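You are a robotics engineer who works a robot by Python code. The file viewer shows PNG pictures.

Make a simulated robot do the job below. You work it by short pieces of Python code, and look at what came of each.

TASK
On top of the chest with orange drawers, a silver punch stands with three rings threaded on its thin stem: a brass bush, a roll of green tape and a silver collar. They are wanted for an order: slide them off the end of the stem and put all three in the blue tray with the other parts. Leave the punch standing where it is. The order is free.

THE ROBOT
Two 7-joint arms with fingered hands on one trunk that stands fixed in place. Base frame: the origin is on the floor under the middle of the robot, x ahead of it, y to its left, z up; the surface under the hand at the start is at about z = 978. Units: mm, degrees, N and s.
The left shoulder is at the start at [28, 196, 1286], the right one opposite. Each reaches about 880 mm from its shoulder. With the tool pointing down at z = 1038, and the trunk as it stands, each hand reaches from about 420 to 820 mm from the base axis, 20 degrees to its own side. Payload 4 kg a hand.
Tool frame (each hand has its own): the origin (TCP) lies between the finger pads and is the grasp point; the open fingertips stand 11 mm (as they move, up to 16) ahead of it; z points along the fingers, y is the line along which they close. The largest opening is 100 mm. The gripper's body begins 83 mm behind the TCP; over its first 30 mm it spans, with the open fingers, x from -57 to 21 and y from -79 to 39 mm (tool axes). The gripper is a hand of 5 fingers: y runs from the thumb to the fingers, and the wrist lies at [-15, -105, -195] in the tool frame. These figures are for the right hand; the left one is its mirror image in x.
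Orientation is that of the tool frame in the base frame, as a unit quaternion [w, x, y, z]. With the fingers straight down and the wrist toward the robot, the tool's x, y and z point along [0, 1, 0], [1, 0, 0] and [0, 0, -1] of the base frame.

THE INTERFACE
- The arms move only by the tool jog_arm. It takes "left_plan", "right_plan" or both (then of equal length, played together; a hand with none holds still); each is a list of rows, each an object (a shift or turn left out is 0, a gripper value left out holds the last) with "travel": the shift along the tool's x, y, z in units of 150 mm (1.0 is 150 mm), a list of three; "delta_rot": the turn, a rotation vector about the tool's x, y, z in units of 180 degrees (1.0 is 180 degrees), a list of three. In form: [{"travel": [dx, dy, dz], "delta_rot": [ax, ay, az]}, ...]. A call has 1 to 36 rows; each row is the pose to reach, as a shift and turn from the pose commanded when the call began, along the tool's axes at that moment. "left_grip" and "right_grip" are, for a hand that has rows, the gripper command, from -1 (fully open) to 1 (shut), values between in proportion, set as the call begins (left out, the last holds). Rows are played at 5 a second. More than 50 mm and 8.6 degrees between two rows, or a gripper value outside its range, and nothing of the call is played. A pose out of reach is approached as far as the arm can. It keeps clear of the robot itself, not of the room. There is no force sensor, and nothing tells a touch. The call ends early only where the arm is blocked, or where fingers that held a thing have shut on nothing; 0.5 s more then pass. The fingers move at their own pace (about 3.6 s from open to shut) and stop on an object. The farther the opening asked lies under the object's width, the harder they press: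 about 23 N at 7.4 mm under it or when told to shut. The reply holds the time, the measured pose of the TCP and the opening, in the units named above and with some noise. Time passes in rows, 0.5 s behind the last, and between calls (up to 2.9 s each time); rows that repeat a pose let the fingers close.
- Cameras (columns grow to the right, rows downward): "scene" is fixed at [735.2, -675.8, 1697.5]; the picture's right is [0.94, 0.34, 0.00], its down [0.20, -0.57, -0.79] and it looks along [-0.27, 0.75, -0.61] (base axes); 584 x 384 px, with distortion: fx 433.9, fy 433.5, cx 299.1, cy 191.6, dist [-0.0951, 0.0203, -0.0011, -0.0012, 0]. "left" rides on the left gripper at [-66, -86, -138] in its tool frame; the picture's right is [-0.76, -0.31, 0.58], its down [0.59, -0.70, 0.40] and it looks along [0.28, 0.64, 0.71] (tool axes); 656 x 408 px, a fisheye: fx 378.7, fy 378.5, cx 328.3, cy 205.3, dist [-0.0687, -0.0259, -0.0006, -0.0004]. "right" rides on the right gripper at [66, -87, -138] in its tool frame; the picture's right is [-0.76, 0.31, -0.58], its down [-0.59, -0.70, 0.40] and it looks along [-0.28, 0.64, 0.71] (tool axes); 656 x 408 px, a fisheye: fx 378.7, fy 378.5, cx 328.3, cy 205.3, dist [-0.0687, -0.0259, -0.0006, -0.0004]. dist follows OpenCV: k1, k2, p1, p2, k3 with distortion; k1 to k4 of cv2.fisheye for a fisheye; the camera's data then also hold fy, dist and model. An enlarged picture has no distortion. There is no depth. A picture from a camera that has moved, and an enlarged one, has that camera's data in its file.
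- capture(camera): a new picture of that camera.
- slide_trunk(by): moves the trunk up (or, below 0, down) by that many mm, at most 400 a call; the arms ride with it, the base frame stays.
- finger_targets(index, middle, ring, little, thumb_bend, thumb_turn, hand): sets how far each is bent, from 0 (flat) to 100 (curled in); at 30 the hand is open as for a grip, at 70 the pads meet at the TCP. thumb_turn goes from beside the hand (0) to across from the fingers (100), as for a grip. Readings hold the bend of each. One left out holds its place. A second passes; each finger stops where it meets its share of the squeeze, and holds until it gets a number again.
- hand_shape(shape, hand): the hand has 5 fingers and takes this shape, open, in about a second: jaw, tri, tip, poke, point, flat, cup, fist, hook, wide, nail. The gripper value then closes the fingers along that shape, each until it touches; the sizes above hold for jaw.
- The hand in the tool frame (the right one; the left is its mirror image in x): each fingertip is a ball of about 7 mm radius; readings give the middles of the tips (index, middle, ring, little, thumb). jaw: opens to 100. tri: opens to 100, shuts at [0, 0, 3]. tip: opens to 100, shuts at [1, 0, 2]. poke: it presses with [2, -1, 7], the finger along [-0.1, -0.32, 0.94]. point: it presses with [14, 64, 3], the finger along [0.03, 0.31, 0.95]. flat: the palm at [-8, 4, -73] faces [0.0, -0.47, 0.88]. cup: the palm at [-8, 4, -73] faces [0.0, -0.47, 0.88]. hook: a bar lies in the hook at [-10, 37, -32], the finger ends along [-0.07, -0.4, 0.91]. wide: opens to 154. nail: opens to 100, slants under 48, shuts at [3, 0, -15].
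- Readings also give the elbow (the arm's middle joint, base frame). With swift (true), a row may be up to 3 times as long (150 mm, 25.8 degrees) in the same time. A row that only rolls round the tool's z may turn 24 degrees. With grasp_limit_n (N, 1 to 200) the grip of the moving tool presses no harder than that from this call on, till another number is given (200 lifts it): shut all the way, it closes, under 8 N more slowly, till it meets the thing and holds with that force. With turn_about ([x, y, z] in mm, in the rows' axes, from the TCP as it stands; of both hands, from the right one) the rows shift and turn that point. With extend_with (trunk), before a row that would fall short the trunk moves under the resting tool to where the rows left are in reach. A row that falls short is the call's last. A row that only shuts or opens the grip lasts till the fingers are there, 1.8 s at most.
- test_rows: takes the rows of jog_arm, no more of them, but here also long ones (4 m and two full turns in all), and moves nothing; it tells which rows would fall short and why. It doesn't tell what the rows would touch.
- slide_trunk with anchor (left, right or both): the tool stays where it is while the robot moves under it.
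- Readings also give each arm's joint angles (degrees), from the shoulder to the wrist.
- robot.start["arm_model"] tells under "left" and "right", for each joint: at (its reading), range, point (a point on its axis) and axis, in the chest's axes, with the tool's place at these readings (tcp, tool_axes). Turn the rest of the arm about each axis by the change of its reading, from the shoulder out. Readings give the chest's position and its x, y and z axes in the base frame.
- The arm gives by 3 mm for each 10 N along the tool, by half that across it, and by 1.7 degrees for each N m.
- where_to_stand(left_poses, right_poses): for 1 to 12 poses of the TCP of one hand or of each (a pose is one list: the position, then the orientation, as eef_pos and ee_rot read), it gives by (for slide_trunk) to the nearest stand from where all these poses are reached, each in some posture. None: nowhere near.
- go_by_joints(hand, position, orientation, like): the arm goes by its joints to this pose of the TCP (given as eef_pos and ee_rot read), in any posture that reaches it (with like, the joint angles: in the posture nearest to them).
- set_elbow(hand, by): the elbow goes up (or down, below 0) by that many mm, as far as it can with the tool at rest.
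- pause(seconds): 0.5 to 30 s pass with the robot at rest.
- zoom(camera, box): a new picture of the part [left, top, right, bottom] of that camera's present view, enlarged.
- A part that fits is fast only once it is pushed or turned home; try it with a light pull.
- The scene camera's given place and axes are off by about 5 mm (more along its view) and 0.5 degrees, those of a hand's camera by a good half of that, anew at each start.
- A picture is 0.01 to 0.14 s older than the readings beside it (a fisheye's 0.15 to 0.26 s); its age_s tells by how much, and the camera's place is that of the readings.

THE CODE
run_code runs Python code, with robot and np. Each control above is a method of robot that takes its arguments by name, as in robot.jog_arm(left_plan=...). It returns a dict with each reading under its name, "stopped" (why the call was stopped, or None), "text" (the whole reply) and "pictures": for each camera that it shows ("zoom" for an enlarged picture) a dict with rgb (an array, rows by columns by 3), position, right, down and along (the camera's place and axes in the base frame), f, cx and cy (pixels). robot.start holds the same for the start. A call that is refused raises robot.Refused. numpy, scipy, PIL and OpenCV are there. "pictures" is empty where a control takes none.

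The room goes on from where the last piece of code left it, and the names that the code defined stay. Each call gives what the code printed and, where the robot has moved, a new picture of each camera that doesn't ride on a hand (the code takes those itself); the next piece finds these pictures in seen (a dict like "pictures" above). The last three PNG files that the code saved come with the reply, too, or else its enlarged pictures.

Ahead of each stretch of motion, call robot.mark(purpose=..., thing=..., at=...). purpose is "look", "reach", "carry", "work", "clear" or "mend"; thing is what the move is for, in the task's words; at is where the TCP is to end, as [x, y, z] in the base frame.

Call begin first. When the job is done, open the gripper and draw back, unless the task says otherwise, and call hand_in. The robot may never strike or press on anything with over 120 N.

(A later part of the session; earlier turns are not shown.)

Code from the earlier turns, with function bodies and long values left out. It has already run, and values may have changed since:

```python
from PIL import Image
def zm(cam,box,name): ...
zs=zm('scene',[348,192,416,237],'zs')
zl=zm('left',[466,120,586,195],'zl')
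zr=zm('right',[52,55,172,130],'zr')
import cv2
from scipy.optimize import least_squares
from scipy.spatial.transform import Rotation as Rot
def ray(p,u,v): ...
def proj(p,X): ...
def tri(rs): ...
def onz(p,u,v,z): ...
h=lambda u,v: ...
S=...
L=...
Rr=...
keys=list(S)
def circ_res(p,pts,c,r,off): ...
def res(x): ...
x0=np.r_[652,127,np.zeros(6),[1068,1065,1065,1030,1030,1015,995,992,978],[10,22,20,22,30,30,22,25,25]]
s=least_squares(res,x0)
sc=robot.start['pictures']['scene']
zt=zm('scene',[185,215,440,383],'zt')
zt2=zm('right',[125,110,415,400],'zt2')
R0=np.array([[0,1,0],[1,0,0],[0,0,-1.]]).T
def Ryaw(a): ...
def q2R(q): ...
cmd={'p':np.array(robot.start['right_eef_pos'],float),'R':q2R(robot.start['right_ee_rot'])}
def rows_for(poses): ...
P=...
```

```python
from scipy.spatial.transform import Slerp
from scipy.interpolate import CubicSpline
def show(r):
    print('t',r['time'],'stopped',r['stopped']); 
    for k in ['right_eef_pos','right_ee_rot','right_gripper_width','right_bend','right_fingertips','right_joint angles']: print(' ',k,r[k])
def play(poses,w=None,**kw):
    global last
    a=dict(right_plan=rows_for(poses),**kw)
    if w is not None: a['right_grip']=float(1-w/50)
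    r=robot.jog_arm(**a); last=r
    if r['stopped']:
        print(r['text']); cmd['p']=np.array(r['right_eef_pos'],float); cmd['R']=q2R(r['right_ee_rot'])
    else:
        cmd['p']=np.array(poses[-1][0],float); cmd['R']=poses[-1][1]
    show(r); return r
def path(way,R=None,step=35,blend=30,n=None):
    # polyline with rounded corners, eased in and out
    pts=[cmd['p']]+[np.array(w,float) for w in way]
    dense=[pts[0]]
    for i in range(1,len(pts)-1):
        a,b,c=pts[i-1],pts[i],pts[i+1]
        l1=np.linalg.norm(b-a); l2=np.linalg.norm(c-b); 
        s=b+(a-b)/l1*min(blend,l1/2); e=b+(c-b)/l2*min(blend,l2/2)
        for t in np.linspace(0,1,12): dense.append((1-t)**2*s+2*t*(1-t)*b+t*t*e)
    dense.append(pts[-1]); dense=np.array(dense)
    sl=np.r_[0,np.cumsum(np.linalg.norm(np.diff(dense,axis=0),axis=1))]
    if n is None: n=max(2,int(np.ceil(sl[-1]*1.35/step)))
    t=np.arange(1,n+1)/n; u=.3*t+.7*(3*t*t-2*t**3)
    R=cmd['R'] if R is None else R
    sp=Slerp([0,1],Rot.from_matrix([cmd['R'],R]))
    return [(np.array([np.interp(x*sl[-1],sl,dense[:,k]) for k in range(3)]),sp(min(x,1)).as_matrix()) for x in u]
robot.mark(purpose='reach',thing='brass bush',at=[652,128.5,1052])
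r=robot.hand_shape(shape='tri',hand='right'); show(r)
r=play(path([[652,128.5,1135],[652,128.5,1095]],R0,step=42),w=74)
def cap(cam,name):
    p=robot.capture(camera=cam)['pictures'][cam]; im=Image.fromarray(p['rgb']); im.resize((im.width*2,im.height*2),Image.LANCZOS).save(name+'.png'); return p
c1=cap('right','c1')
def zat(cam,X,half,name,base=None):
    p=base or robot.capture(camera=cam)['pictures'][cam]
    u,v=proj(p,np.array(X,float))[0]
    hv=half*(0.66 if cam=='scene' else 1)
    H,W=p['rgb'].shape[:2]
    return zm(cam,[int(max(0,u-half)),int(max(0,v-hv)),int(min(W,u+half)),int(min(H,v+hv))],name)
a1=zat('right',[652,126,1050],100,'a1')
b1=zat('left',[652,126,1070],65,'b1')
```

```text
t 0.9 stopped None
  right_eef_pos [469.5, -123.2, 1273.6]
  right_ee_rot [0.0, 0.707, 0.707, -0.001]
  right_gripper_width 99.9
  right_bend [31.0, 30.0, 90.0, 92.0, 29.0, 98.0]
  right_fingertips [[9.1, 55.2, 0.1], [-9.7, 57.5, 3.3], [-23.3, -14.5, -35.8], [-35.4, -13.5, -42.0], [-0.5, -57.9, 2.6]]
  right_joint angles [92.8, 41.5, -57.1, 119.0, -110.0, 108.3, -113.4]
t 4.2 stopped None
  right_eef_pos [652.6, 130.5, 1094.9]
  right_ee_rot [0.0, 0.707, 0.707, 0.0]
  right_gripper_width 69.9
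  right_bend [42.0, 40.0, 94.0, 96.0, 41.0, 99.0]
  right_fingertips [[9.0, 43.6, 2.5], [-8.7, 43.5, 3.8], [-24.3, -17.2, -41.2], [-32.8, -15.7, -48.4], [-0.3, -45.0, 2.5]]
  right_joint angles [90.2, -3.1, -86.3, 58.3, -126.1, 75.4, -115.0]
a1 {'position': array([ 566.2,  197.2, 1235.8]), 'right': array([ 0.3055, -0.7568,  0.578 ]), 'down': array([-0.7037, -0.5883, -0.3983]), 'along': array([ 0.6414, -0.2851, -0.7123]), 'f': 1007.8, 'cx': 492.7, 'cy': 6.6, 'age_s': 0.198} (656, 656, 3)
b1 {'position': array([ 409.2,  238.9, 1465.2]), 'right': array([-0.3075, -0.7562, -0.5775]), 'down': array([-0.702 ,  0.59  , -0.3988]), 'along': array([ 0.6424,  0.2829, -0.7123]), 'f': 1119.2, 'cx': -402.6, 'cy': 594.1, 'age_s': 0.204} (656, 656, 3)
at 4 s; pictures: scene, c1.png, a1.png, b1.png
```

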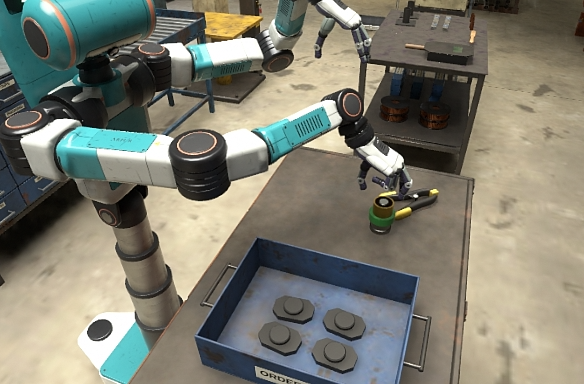

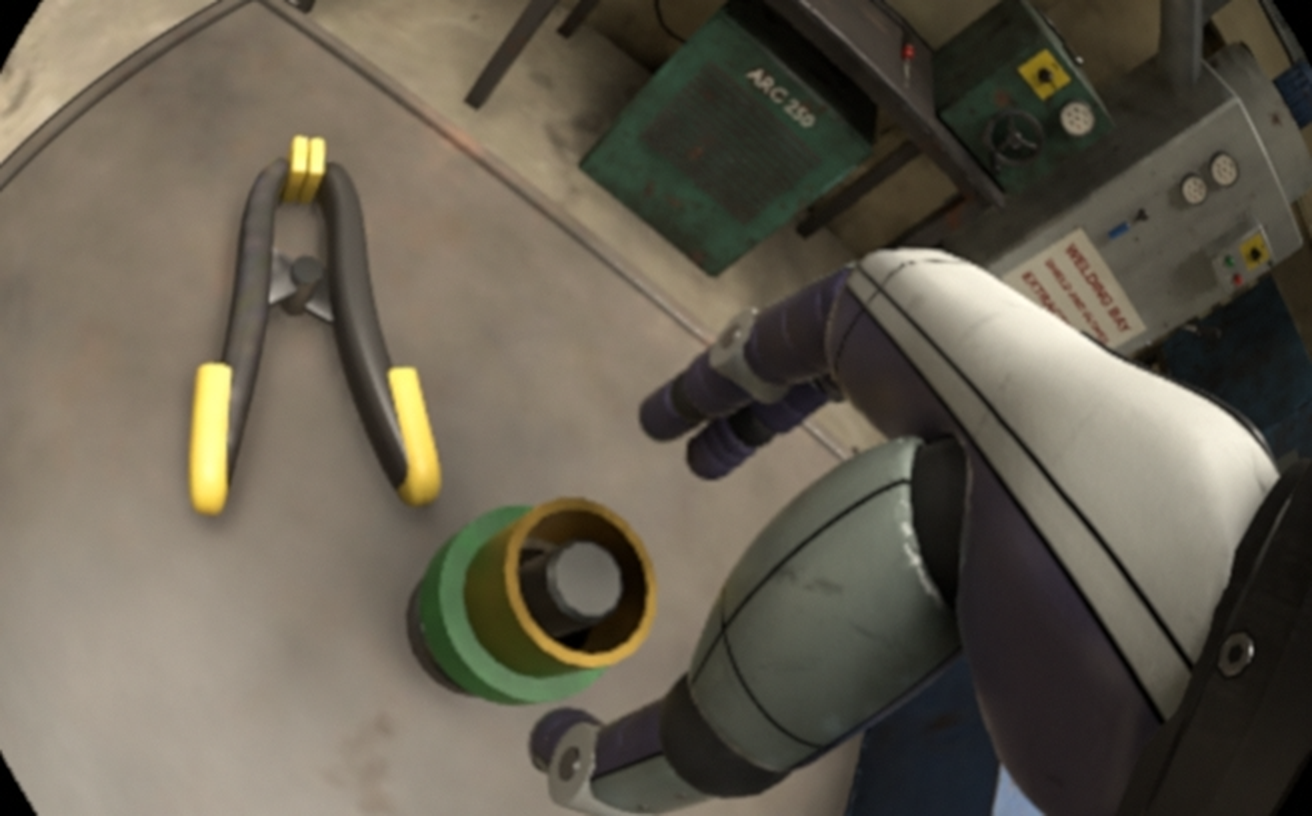

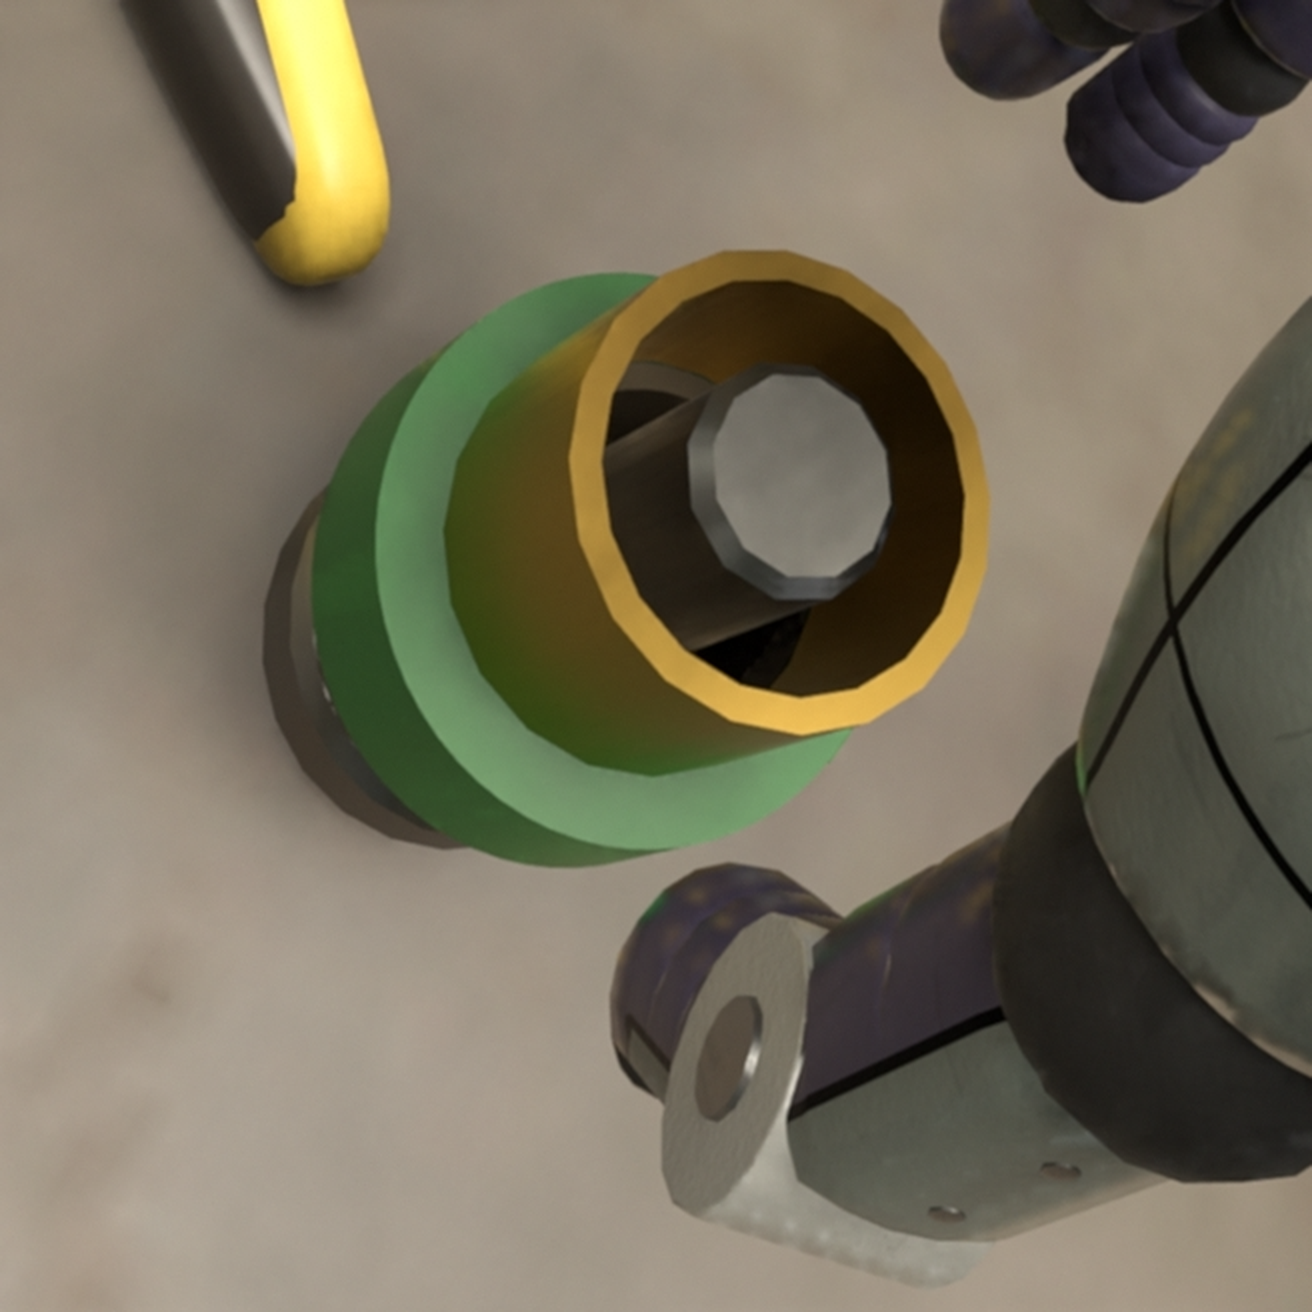

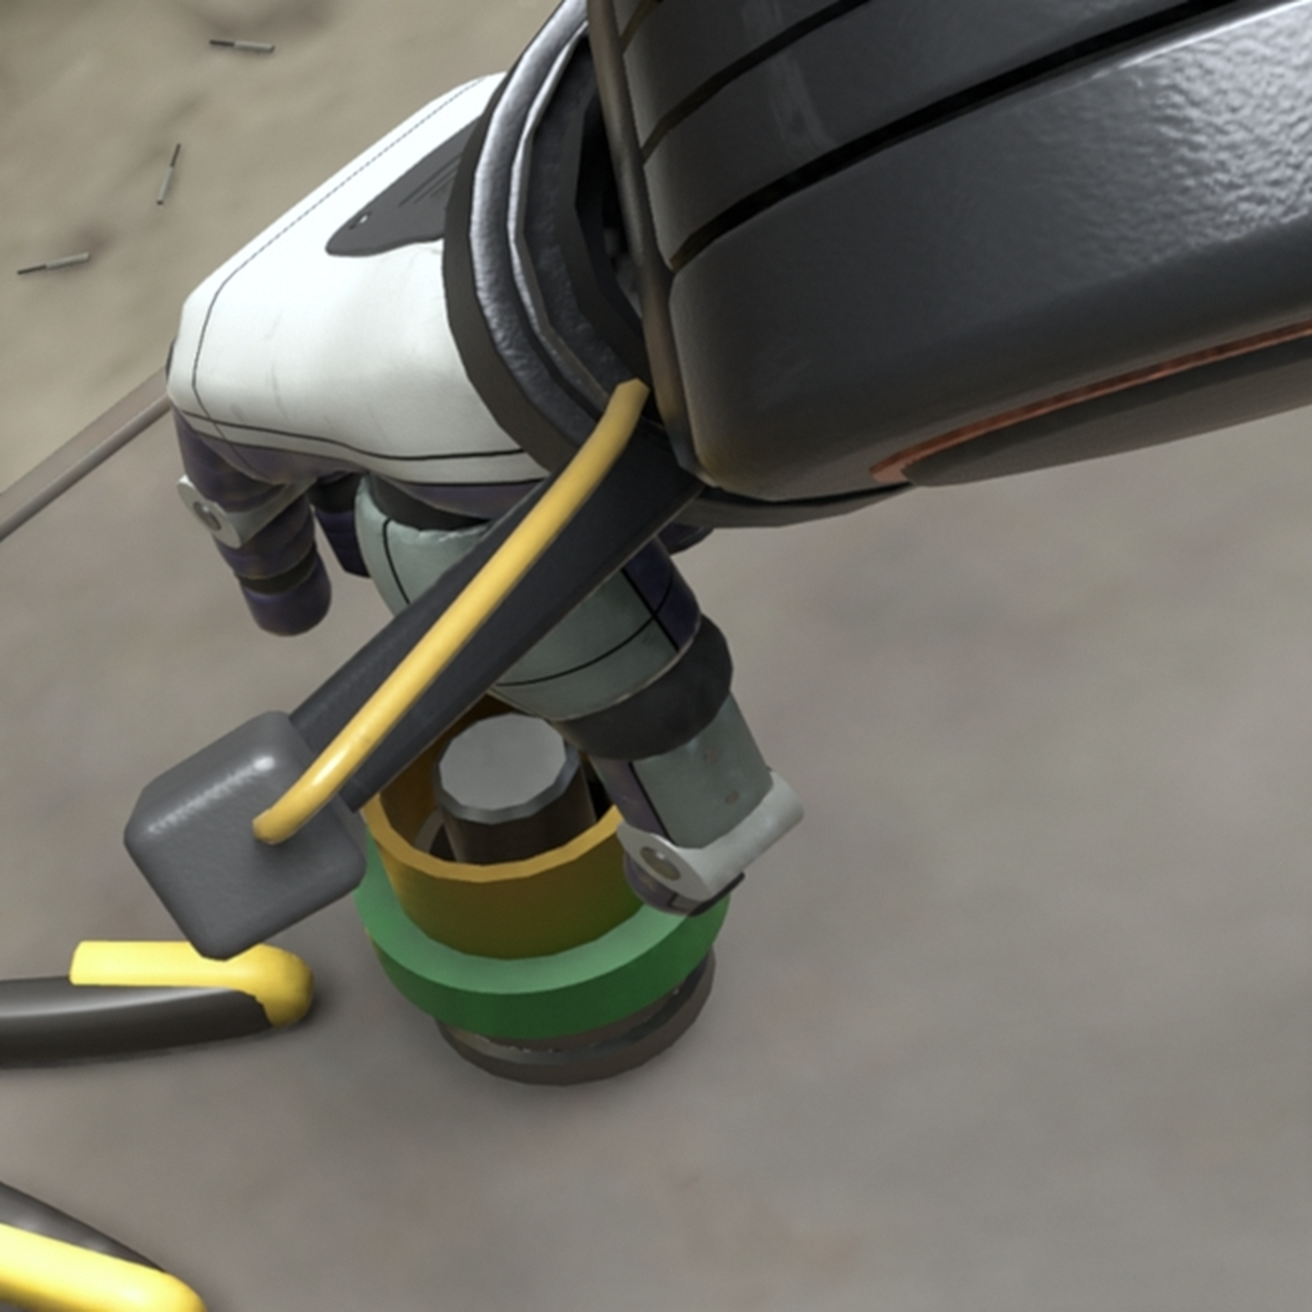

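```python
A={'stem':[(714,460),(891,495),(775,375),(828,577),(860,402),(745,548)],
'btop':[(569,460),(990,510),(760,250),(802,735),(660,280),(910,315),(935,680),(620,630)],
'bin':[(603,465),(965,495),(770,281),(800,697)],
'bbot':[(444,530),(655,776),(483,407),(490,675),(535,730)],
'ttop':[(376,550),(650,849),(620,272),(440,355),(470,770),(800,790)],
'tbot':[(312,590),(565,867),(390,785),(350,445)],
'fbot':[(263,650),(440,848),(300,770),(290,540)]}
zz=dict(zip(keys,s.x[8:8+len(keys)])); rr=dict(zip(keys,s.x[8+len(keys):]))
def fit1(p,D,fixz=None):
    def f(x):
        out=[]
        for k in D: out+=circ_res(p,D[k],np.array([x[0],x[1],zz[k]+(x[2] if fixz is None else fixz)]),rr[k],(0,0))
        return out
    q=least_squares(f,[652,126,0]); return q.x.round(1),np.std(q.fun).round(2)
print(fit1(a1,A),fit1(a1,A,0),fit1(a1,A,-3))
print(tri([ray(a1,*h(802,476)),ray(zr,*h(812,599))]))
def tips(r):
    return np.array(r['right_eef_pos'])+np.array(r['right_fingertips'])@q2R(r['right_ee_rot']).T
T=tips(last); print(T)
print('a1',proj(a1,T)*2+.5); print('b1',proj(b1,T)*2+.5)
s1=zat('scene',[645,126,1085],55,'s1')
print('s1',proj(s1,T)*2+.5, proj(s1,np.array([652.4,126.1,1064.8]))*2+.5)
def overlay(p,name,T):
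    im=cv2.resize(p['rgb'],None,fx=2,fy=2,interpolation=cv2.INTER_CUBIC)
    for X in T:
        d=X-p['position']; d/=np.linalg.norm(d); e1=np.cross(d,[0,0,1]); e1/=np.linalg.norm(e1); e2=np.cross(d,e1)
        a=np.linspace(0,2*np.pi,40); q=proj(p,X+7*(np.outer(np.cos(a),e1)+np.outer(np.sin(a),e2)))*2+.5
        cv2.polylines(im,[q.astype(np.int32)],True,(255,0,0),1)
    Image.fromarray(im).save(name+'.png')
overlay(s1,'s1',T); overlay(a1,'a1o',T); overlay(b1,'b1o',T)
print(robot.capture(camera='scene')['text'])
```

```text
(array([655.3, 128. ,   3. ]), np.float64(0.22)) (array([656.5, 127.1,   0. ]), np.float64(0.32)) (array([657.7, 126.2,   0. ]), np.float64(0.53))
(array([ 654.24105298,  128.30963134, 1066.34852197]), [1.3, 1.3])
[[ 696.2  139.5 1092.4]
 [ 696.1  121.8 1091.1]
 [ 635.4  106.2 1136.1]
 [ 636.9   97.7 1143.3]
 [ 607.6  130.2 1092.4]]
a1 [[ 990.86135803    9.50994972]
 [1113.01722979  116.29300945]
 [1447.68243138  648.98481502]
 [1613.02840888  672.47052462]
 [ 719.53575     932.84874521]]
b1 [[268.37699828 597.26488605]
 [354.95278346 538.57953971]
 [639.95268247 496.35255902]
 [680.29266502 423.179222  ]
 [656.58010309 850.46704837]]
s1 {'position': array([ 735.2, -675.8, 1697.5]), 'right': array([0.9418, 0.3362, 0.    ]), 'down': array([ 0.2046, -0.573 , -0.7936]), 'along': array([-0.2668,  0.7474, -0.6085]), 'f': 2263.5, 'cx': -129.2, 'cy': 176.9, 'age_s': 0.016} (385, 584, 3)
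s1 [[829.78215136 377.49054536]
 [815.56881332 429.54197494]
 [544.74709393 245.1145229 ]
 [547.29113833 241.2438326 ]
 [421.62676386 319.43406127]] [[604.01223214 469.81586352]]
taken
at 4 s; pictures: s1.png, a1o.png, b1o.png
```

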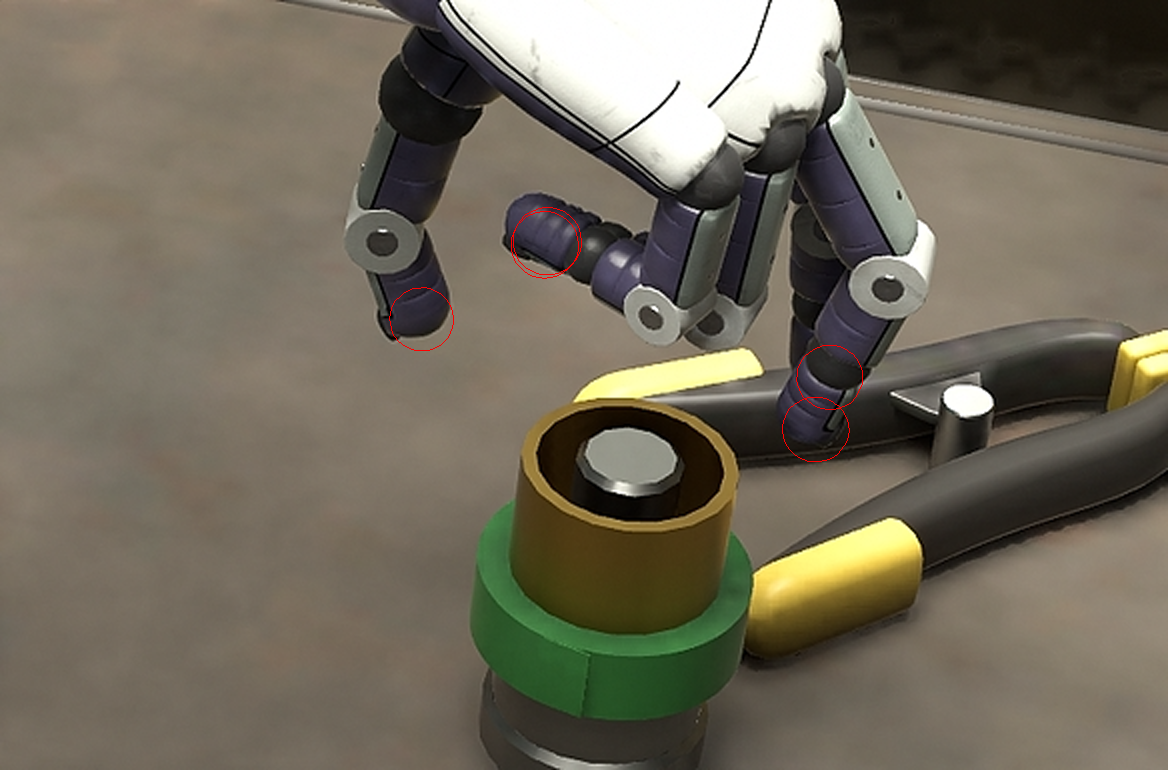

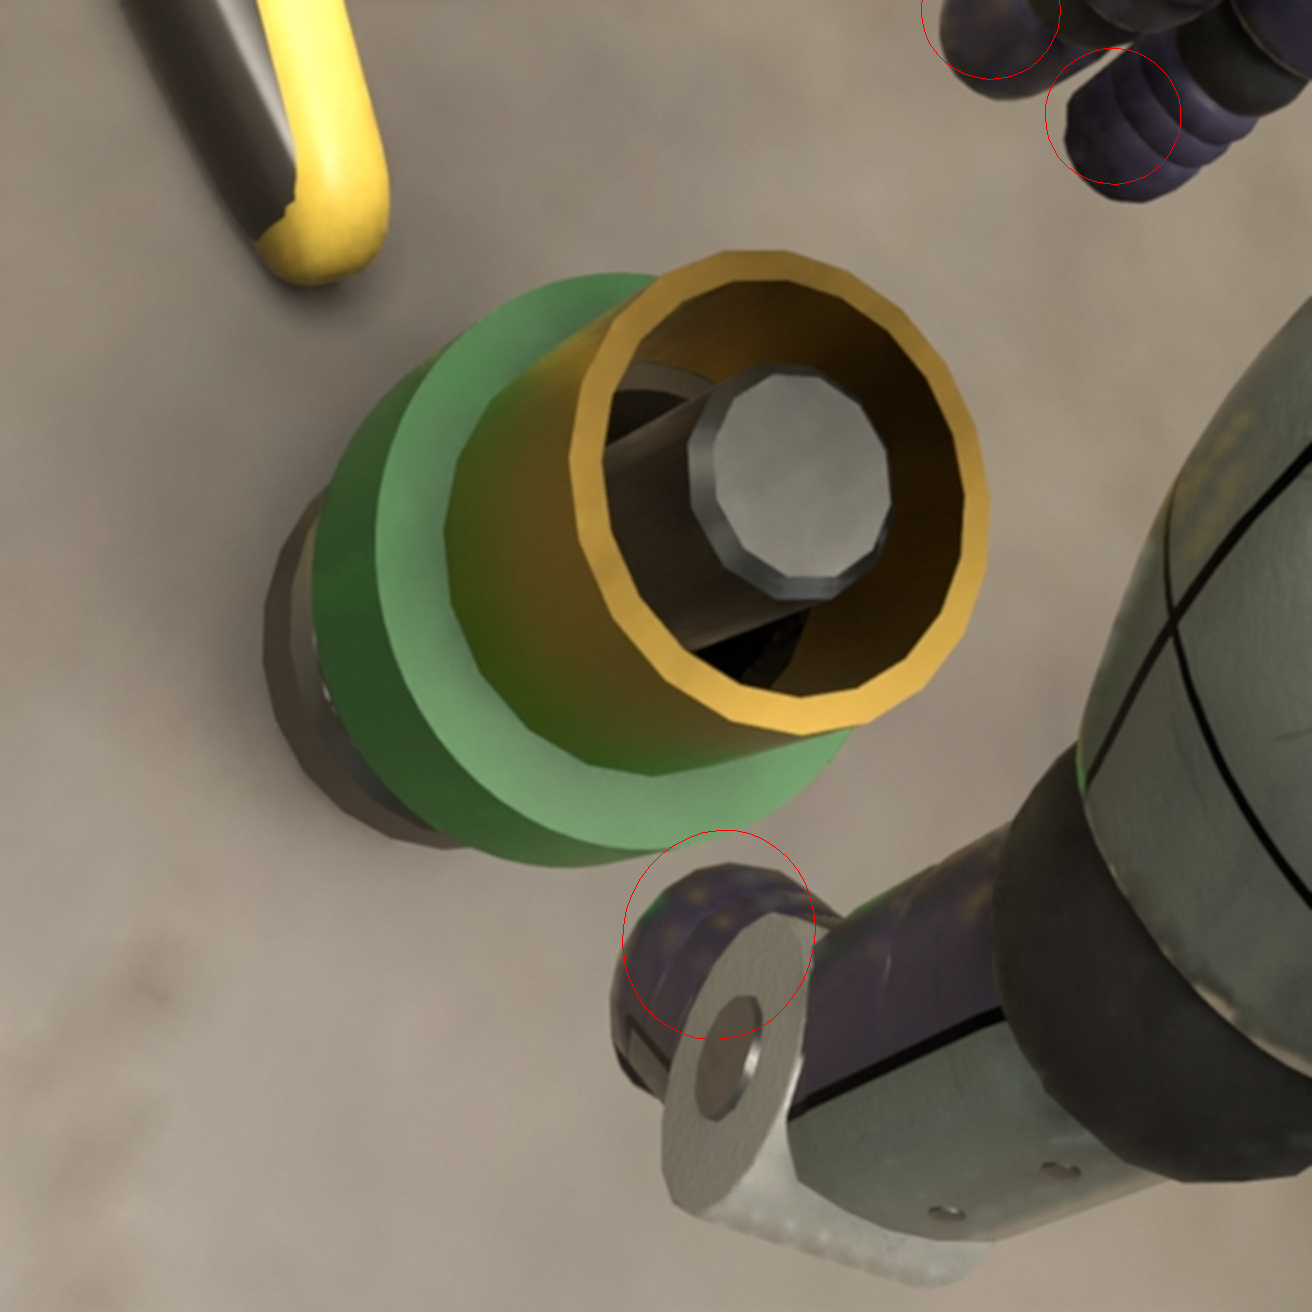

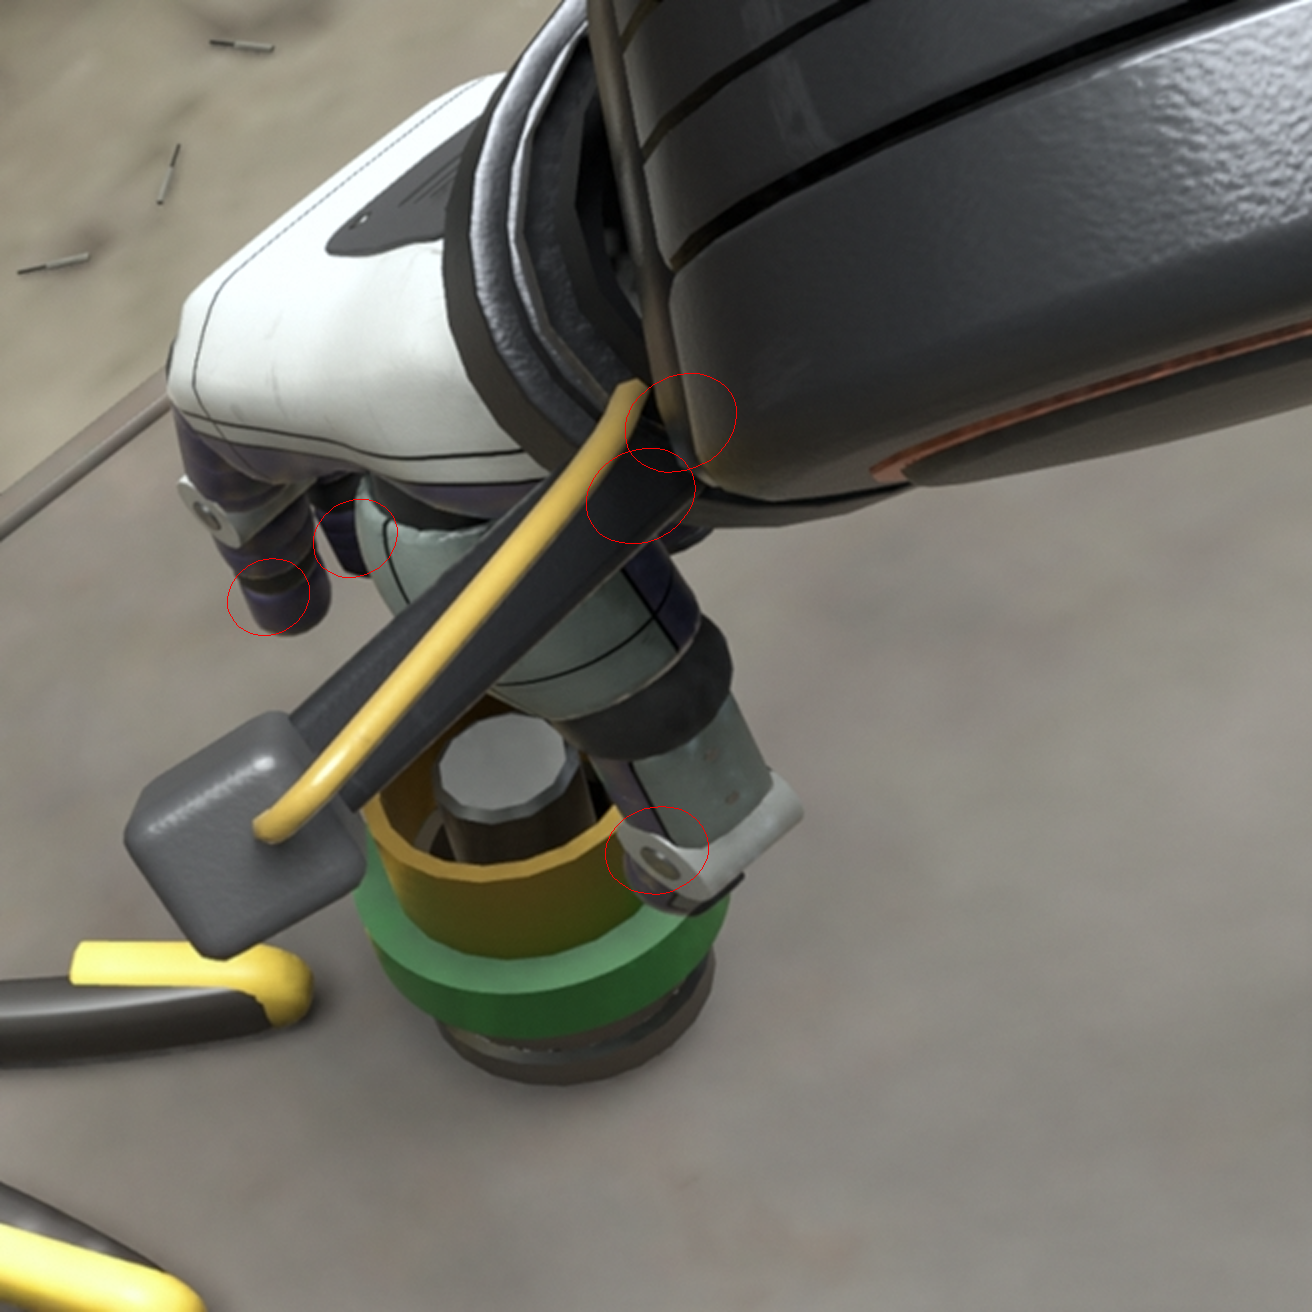

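```python
st=tri([ray(s1,*h(630,457)),ray(a1,*h(802,476)),ray(b1,*h(503,762))]);print(st)
st=tri([ray(s1,*h(630,457)),ray(a1,*h(802,476))]);print(st)
print('thumb',tri([ray(s1,*h(416,307)),ray(a1,*h(722,968))]),tri([ray(s1,*h(416,307)),ray(a1,*h(722,968)),ray(b1,*h(678,868))]))
print('middle',tri([ray(s1,*h(812,413)),ray(a1,*h(1131,134))]))
r=robot.capture(camera='right'); print(r.keys()); print({k:v for k,v in r.items() if k.startswith('right')}); print(r['pictures']['right']['position'])
```

```text
(array([ 655.55770556,  128.16533217, 1066.70481873]), [2.1, 0.3, 2.0])
(array([ 656.34892858,  128.3832089 , 1067.31501743]), [1.1, 1.1])
thumb (array([ 605.43960325,  130.36170617, 1095.05968191]), [0.6, 0.6]) (array([ 604.49379334,  130.52309436, 1094.0841953 ]), [1.6, 0.9, 2.2])
middle (array([ 693.84580663,  121.24010087, 1094.70773651]), [1.2, 1.2])
dict_keys(['stopped', 'text', 'taken', 'pictures'])
{}
[ 566.2  197.2 1235.8]
at 4 s; pictures: none, as the robot has not moved
```

```python
robot.mark(purpose='reach',thing='brass bush',at=[658,127,1052])
r=play(path([[657.7,126.7,1078],[657.7,126.7,1052]],R0,step=16,blend=8))
a2=zat('right',[655,128,1055],110,'a2')
s2=zat('scene',[655,126,1055],45,'s2')
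```

```text
t 5.4 stopped None
  right_eef_pos [659.7, 128.5, 1051.9]
  right_ee_rot [0.0, 0.707, 0.707, -0.001]
  right_gripper_width 69.9
  right_bend [42.0, 40.0, 94.0, 96.0, 41.0, 99.0]
  right_fingertips [[9.0, 43.6, 2.5], [-8.7, 43.5, 3.8], [-24.3, -17.2, -41.2], [-32.8, -15.7, -48.4], [-0.3, -45.0, 2.5]]
  right_joint angles [86.8, -3.5, -88.5, 56.3, -128.1, 71.4, -114.3]
a2 {'position': array([ 572. ,  195.6, 1191.4]), 'right': array([ 0.3072, -0.7577,  0.5758]), 'down': array([-0.7043, -0.5879, -0.3979]), 'along': array([ 0.64  , -0.2832, -0.7142]), 'f': 967.9, 'cx': 341.9, 'cy': 89.8, 'age_s': 0.18} (656, 656, 3)
s2 {'position': array([ 735.2, -675.8, 1697.5]), 'right': array([0.9418, 0.3362, 0.    ]), 'down': array([ 0.2046, -0.573 , -0.7936]), 'along': array([-0.2668,  0.7474, -0.6085]), 'f': 2775.4, 'cx': -236.2, 'cy': 102.2, 'age_s': 0.031} (385, 584, 3)
at 5 s; pictures: scene, a2.png, s2.png
```

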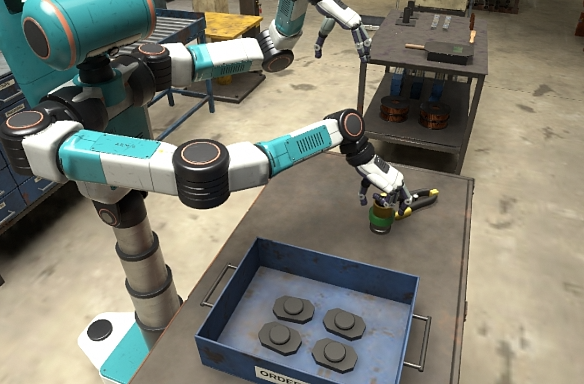

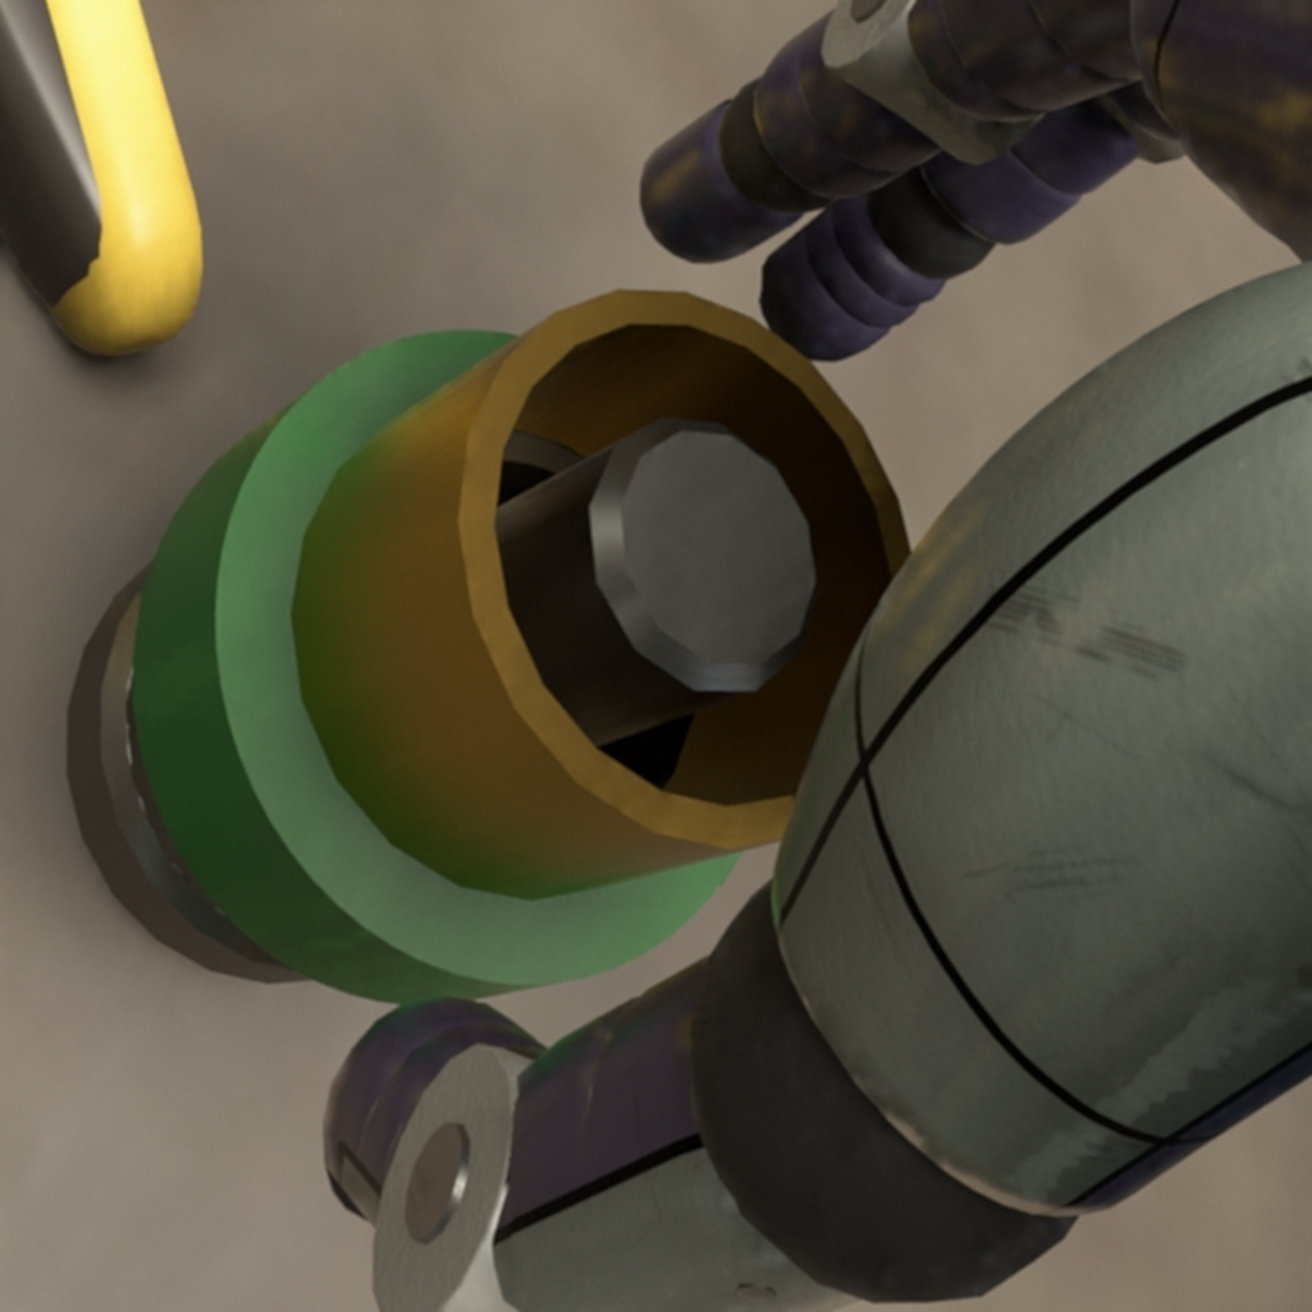

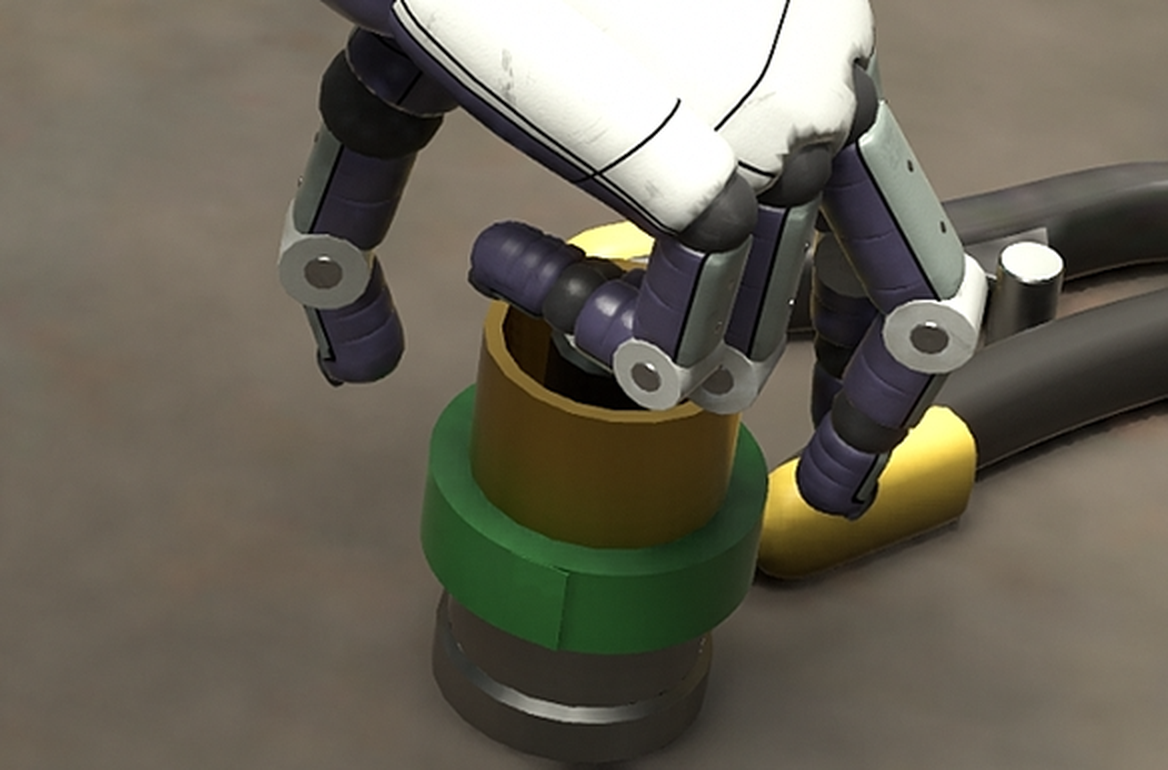

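```python
r=play([(cmd['p'],R0)],w=0,grasp_limit_n=12)
a3=zat('right',[655,128,1055],110,'a3')
s3=zat('scene',[655,126,1055],45,'s3')
```

```text
t 8.1 stopped None
  right_eef_pos [658.2, 129.3, 1051.2]
  right_ee_rot [0.0, 0.707, 0.707, -0.001]
  right_gripper_width 38.7
  right_bend [54.0, 56.0, 100.0, 100.0, 55.0, 100.0]
  right_fingertips [[8.9, 27.1, 4.3], [-7.2, 25.1, 3.8], [-23.0, -19.2, -52.7], [-31.5, -18.0, -61.4], [0.3, -30.5, 3.9]]
  right_joint angles [86.8, -3.5, -88.6, 56.4, -128.1, 71.5, -114.1]
a3 {'position': array([ 571.4,  195.3, 1191.6]), 'right': array([ 0.3071, -0.757 ,  0.5767]), 'down': array([-0.7049, -0.5882, -0.3966]), 'along': array([ 0.6394, -0.2847, -0.7142]), 'f': 970.5, 'cx': 345.0, 'cy': 95.4, 'age_s': 0.174} (656, 656, 3)
s3 {'position': array([ 735.2, -675.8, 1697.5]), 'right': array([0.9418, 0.3362, 0.    ]), 'down': array([ 0.2046, -0.573 , -0.7936]), 'along': array([-0.2668,  0.7474, -0.6085]), 'f': 2775.4, 'cx': -236.2, 'cy': 102.2, 'age_s': 0.025} (385, 584, 3)
at 8 s; pictures: scene, a3.png, s3.png
```

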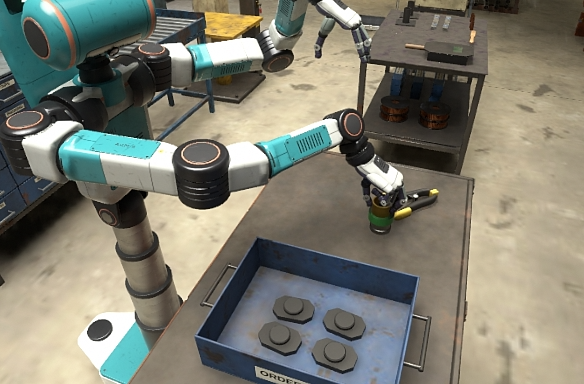

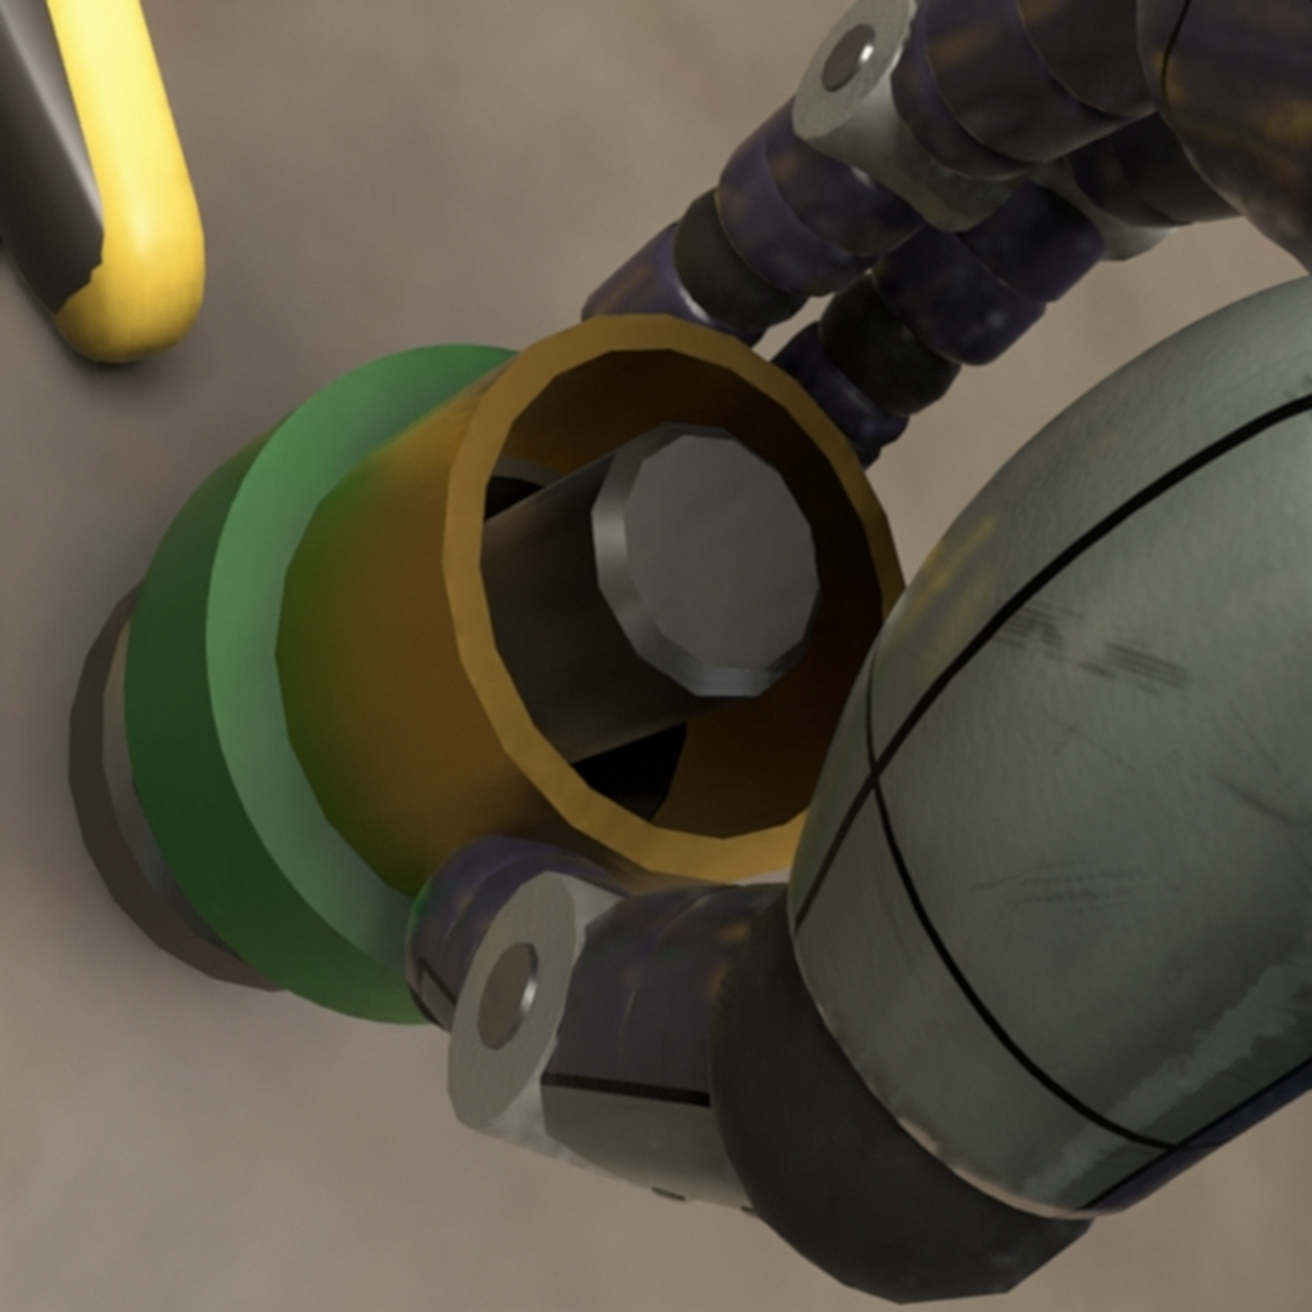

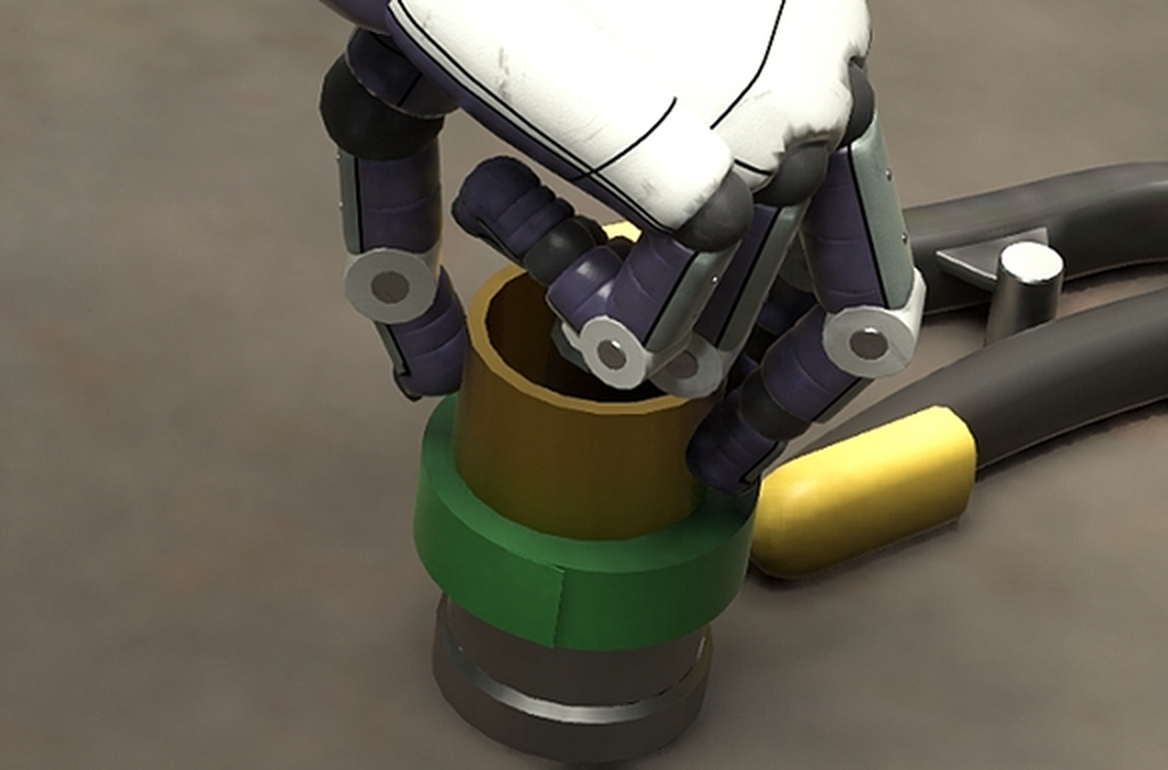

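```python
robot.mark(purpose='carry',thing='brass bush',at=[688,-120,1000])
up=[(np.array([x,126.7,z]),R0) for x,z in [(658,1056),(659.5,1064),(660,1075),(660,1088),(660,1102)]]
def cont(pre,way,**kw):
    sv=cmd['p']; cmd['p']=pre[-1][0]; q=path(way,**kw); cmd['p']=sv; return pre+q
pl=cont(up,[[660,126.7,1122],[688,-120,1122],[688,-120,1012]],step=42,blend=22)
print(np.array([p for p,_ in pl]).round())
r=play(pl)
c4=cap('right','c4')
a4=zat('right',[680,-125,990],130,'a4')
s4=zat('scene',[680,-125,1000],55,'s4')
```

```text
[[ 6.580e+02  1.270e+02  1.056e+03]
 [ 6.600e+02  1.270e+02  1.064e+03]
 [ 6.600e+02  1.270e+02  1.075e+03]
 [ 6.600e+02  1.270e+02  1.088e+03]
 [ 6.600e+02  1.270e+02  1.102e+03]
 [ 6.600e+02  1.260e+02  1.116e+03]
 [ 6.630e+02  1.040e+02  1.122e+03]
 [ 6.660e+02  7.400e+01  1.122e+03]
 [ 6.700e+02  3.900e+01  1.122e+03]
 [ 6.740e+02  1.000e+00  1.122e+03]
 [ 6.790e+02 -4.000e+01  1.122e+03]
 [ 6.830e+02 -8.000e+01  1.122e+03]
 [ 6.880e+02 -1.160e+02  1.114e+03]
 [ 6.880e+02 -1.200e+02  1.079e+03]
 [ 6.880e+02 -1.200e+02  1.049e+03]
 [ 6.880e+02 -1.200e+02  1.026e+03]
 [ 6.880e+02 -1.200e+02  1.012e+03]]
t 11.9 stopped None
  right_eef_pos [688.1, -118.6, 1013.0]
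  right_ee_rot [0.0, 0.707, 0.707, -0.001]
  right_gripper_width 37.5
  right_bend [54.0, 56.0, 100.0, 100.0, 55.0, 100.0]
  right_fingertips [[7.6, 26.3, 4.4], [-7.7, 23.9, 4.4], [-22.7, -20.2, -55.7], [-32.2, -16.6, -61.8], [0.9, -29.8, 2.6]]
  right_joint angles [81.7, 29.0, -86.7, 74.0, -126.7, 61.6, -126.6]
a4 {'position': array([ 602.2,  -53.6, 1150.9]), 'right': array([ 0.3058, -0.7579,  0.5761]), 'down': array([-0.7053, -0.5869, -0.3977]), 'along': array([ 0.6396, -0.2847, -0.714 ]), 'f': 774.4, 'cx': 414.4, 'cy': 98.1, 'age_s': 0.172} (656, 656, 3)
s4 {'position': array([ 735.2, -675.8, 1697.5]), 'right': array([0.9418, 0.3362, 0.    ]), 'down': array([ 0.2046, -0.573 , -0.7936]), 'along': array([-0.2668,  0.7474, -0.6085]), 'f': 2198.1, 'cx': -53.8, 'cy': -394.1, 'age_s': 0.024} (385, 584, 3)
at 12 s; pictures: scene, c4.png, a4.png, s4.png
```

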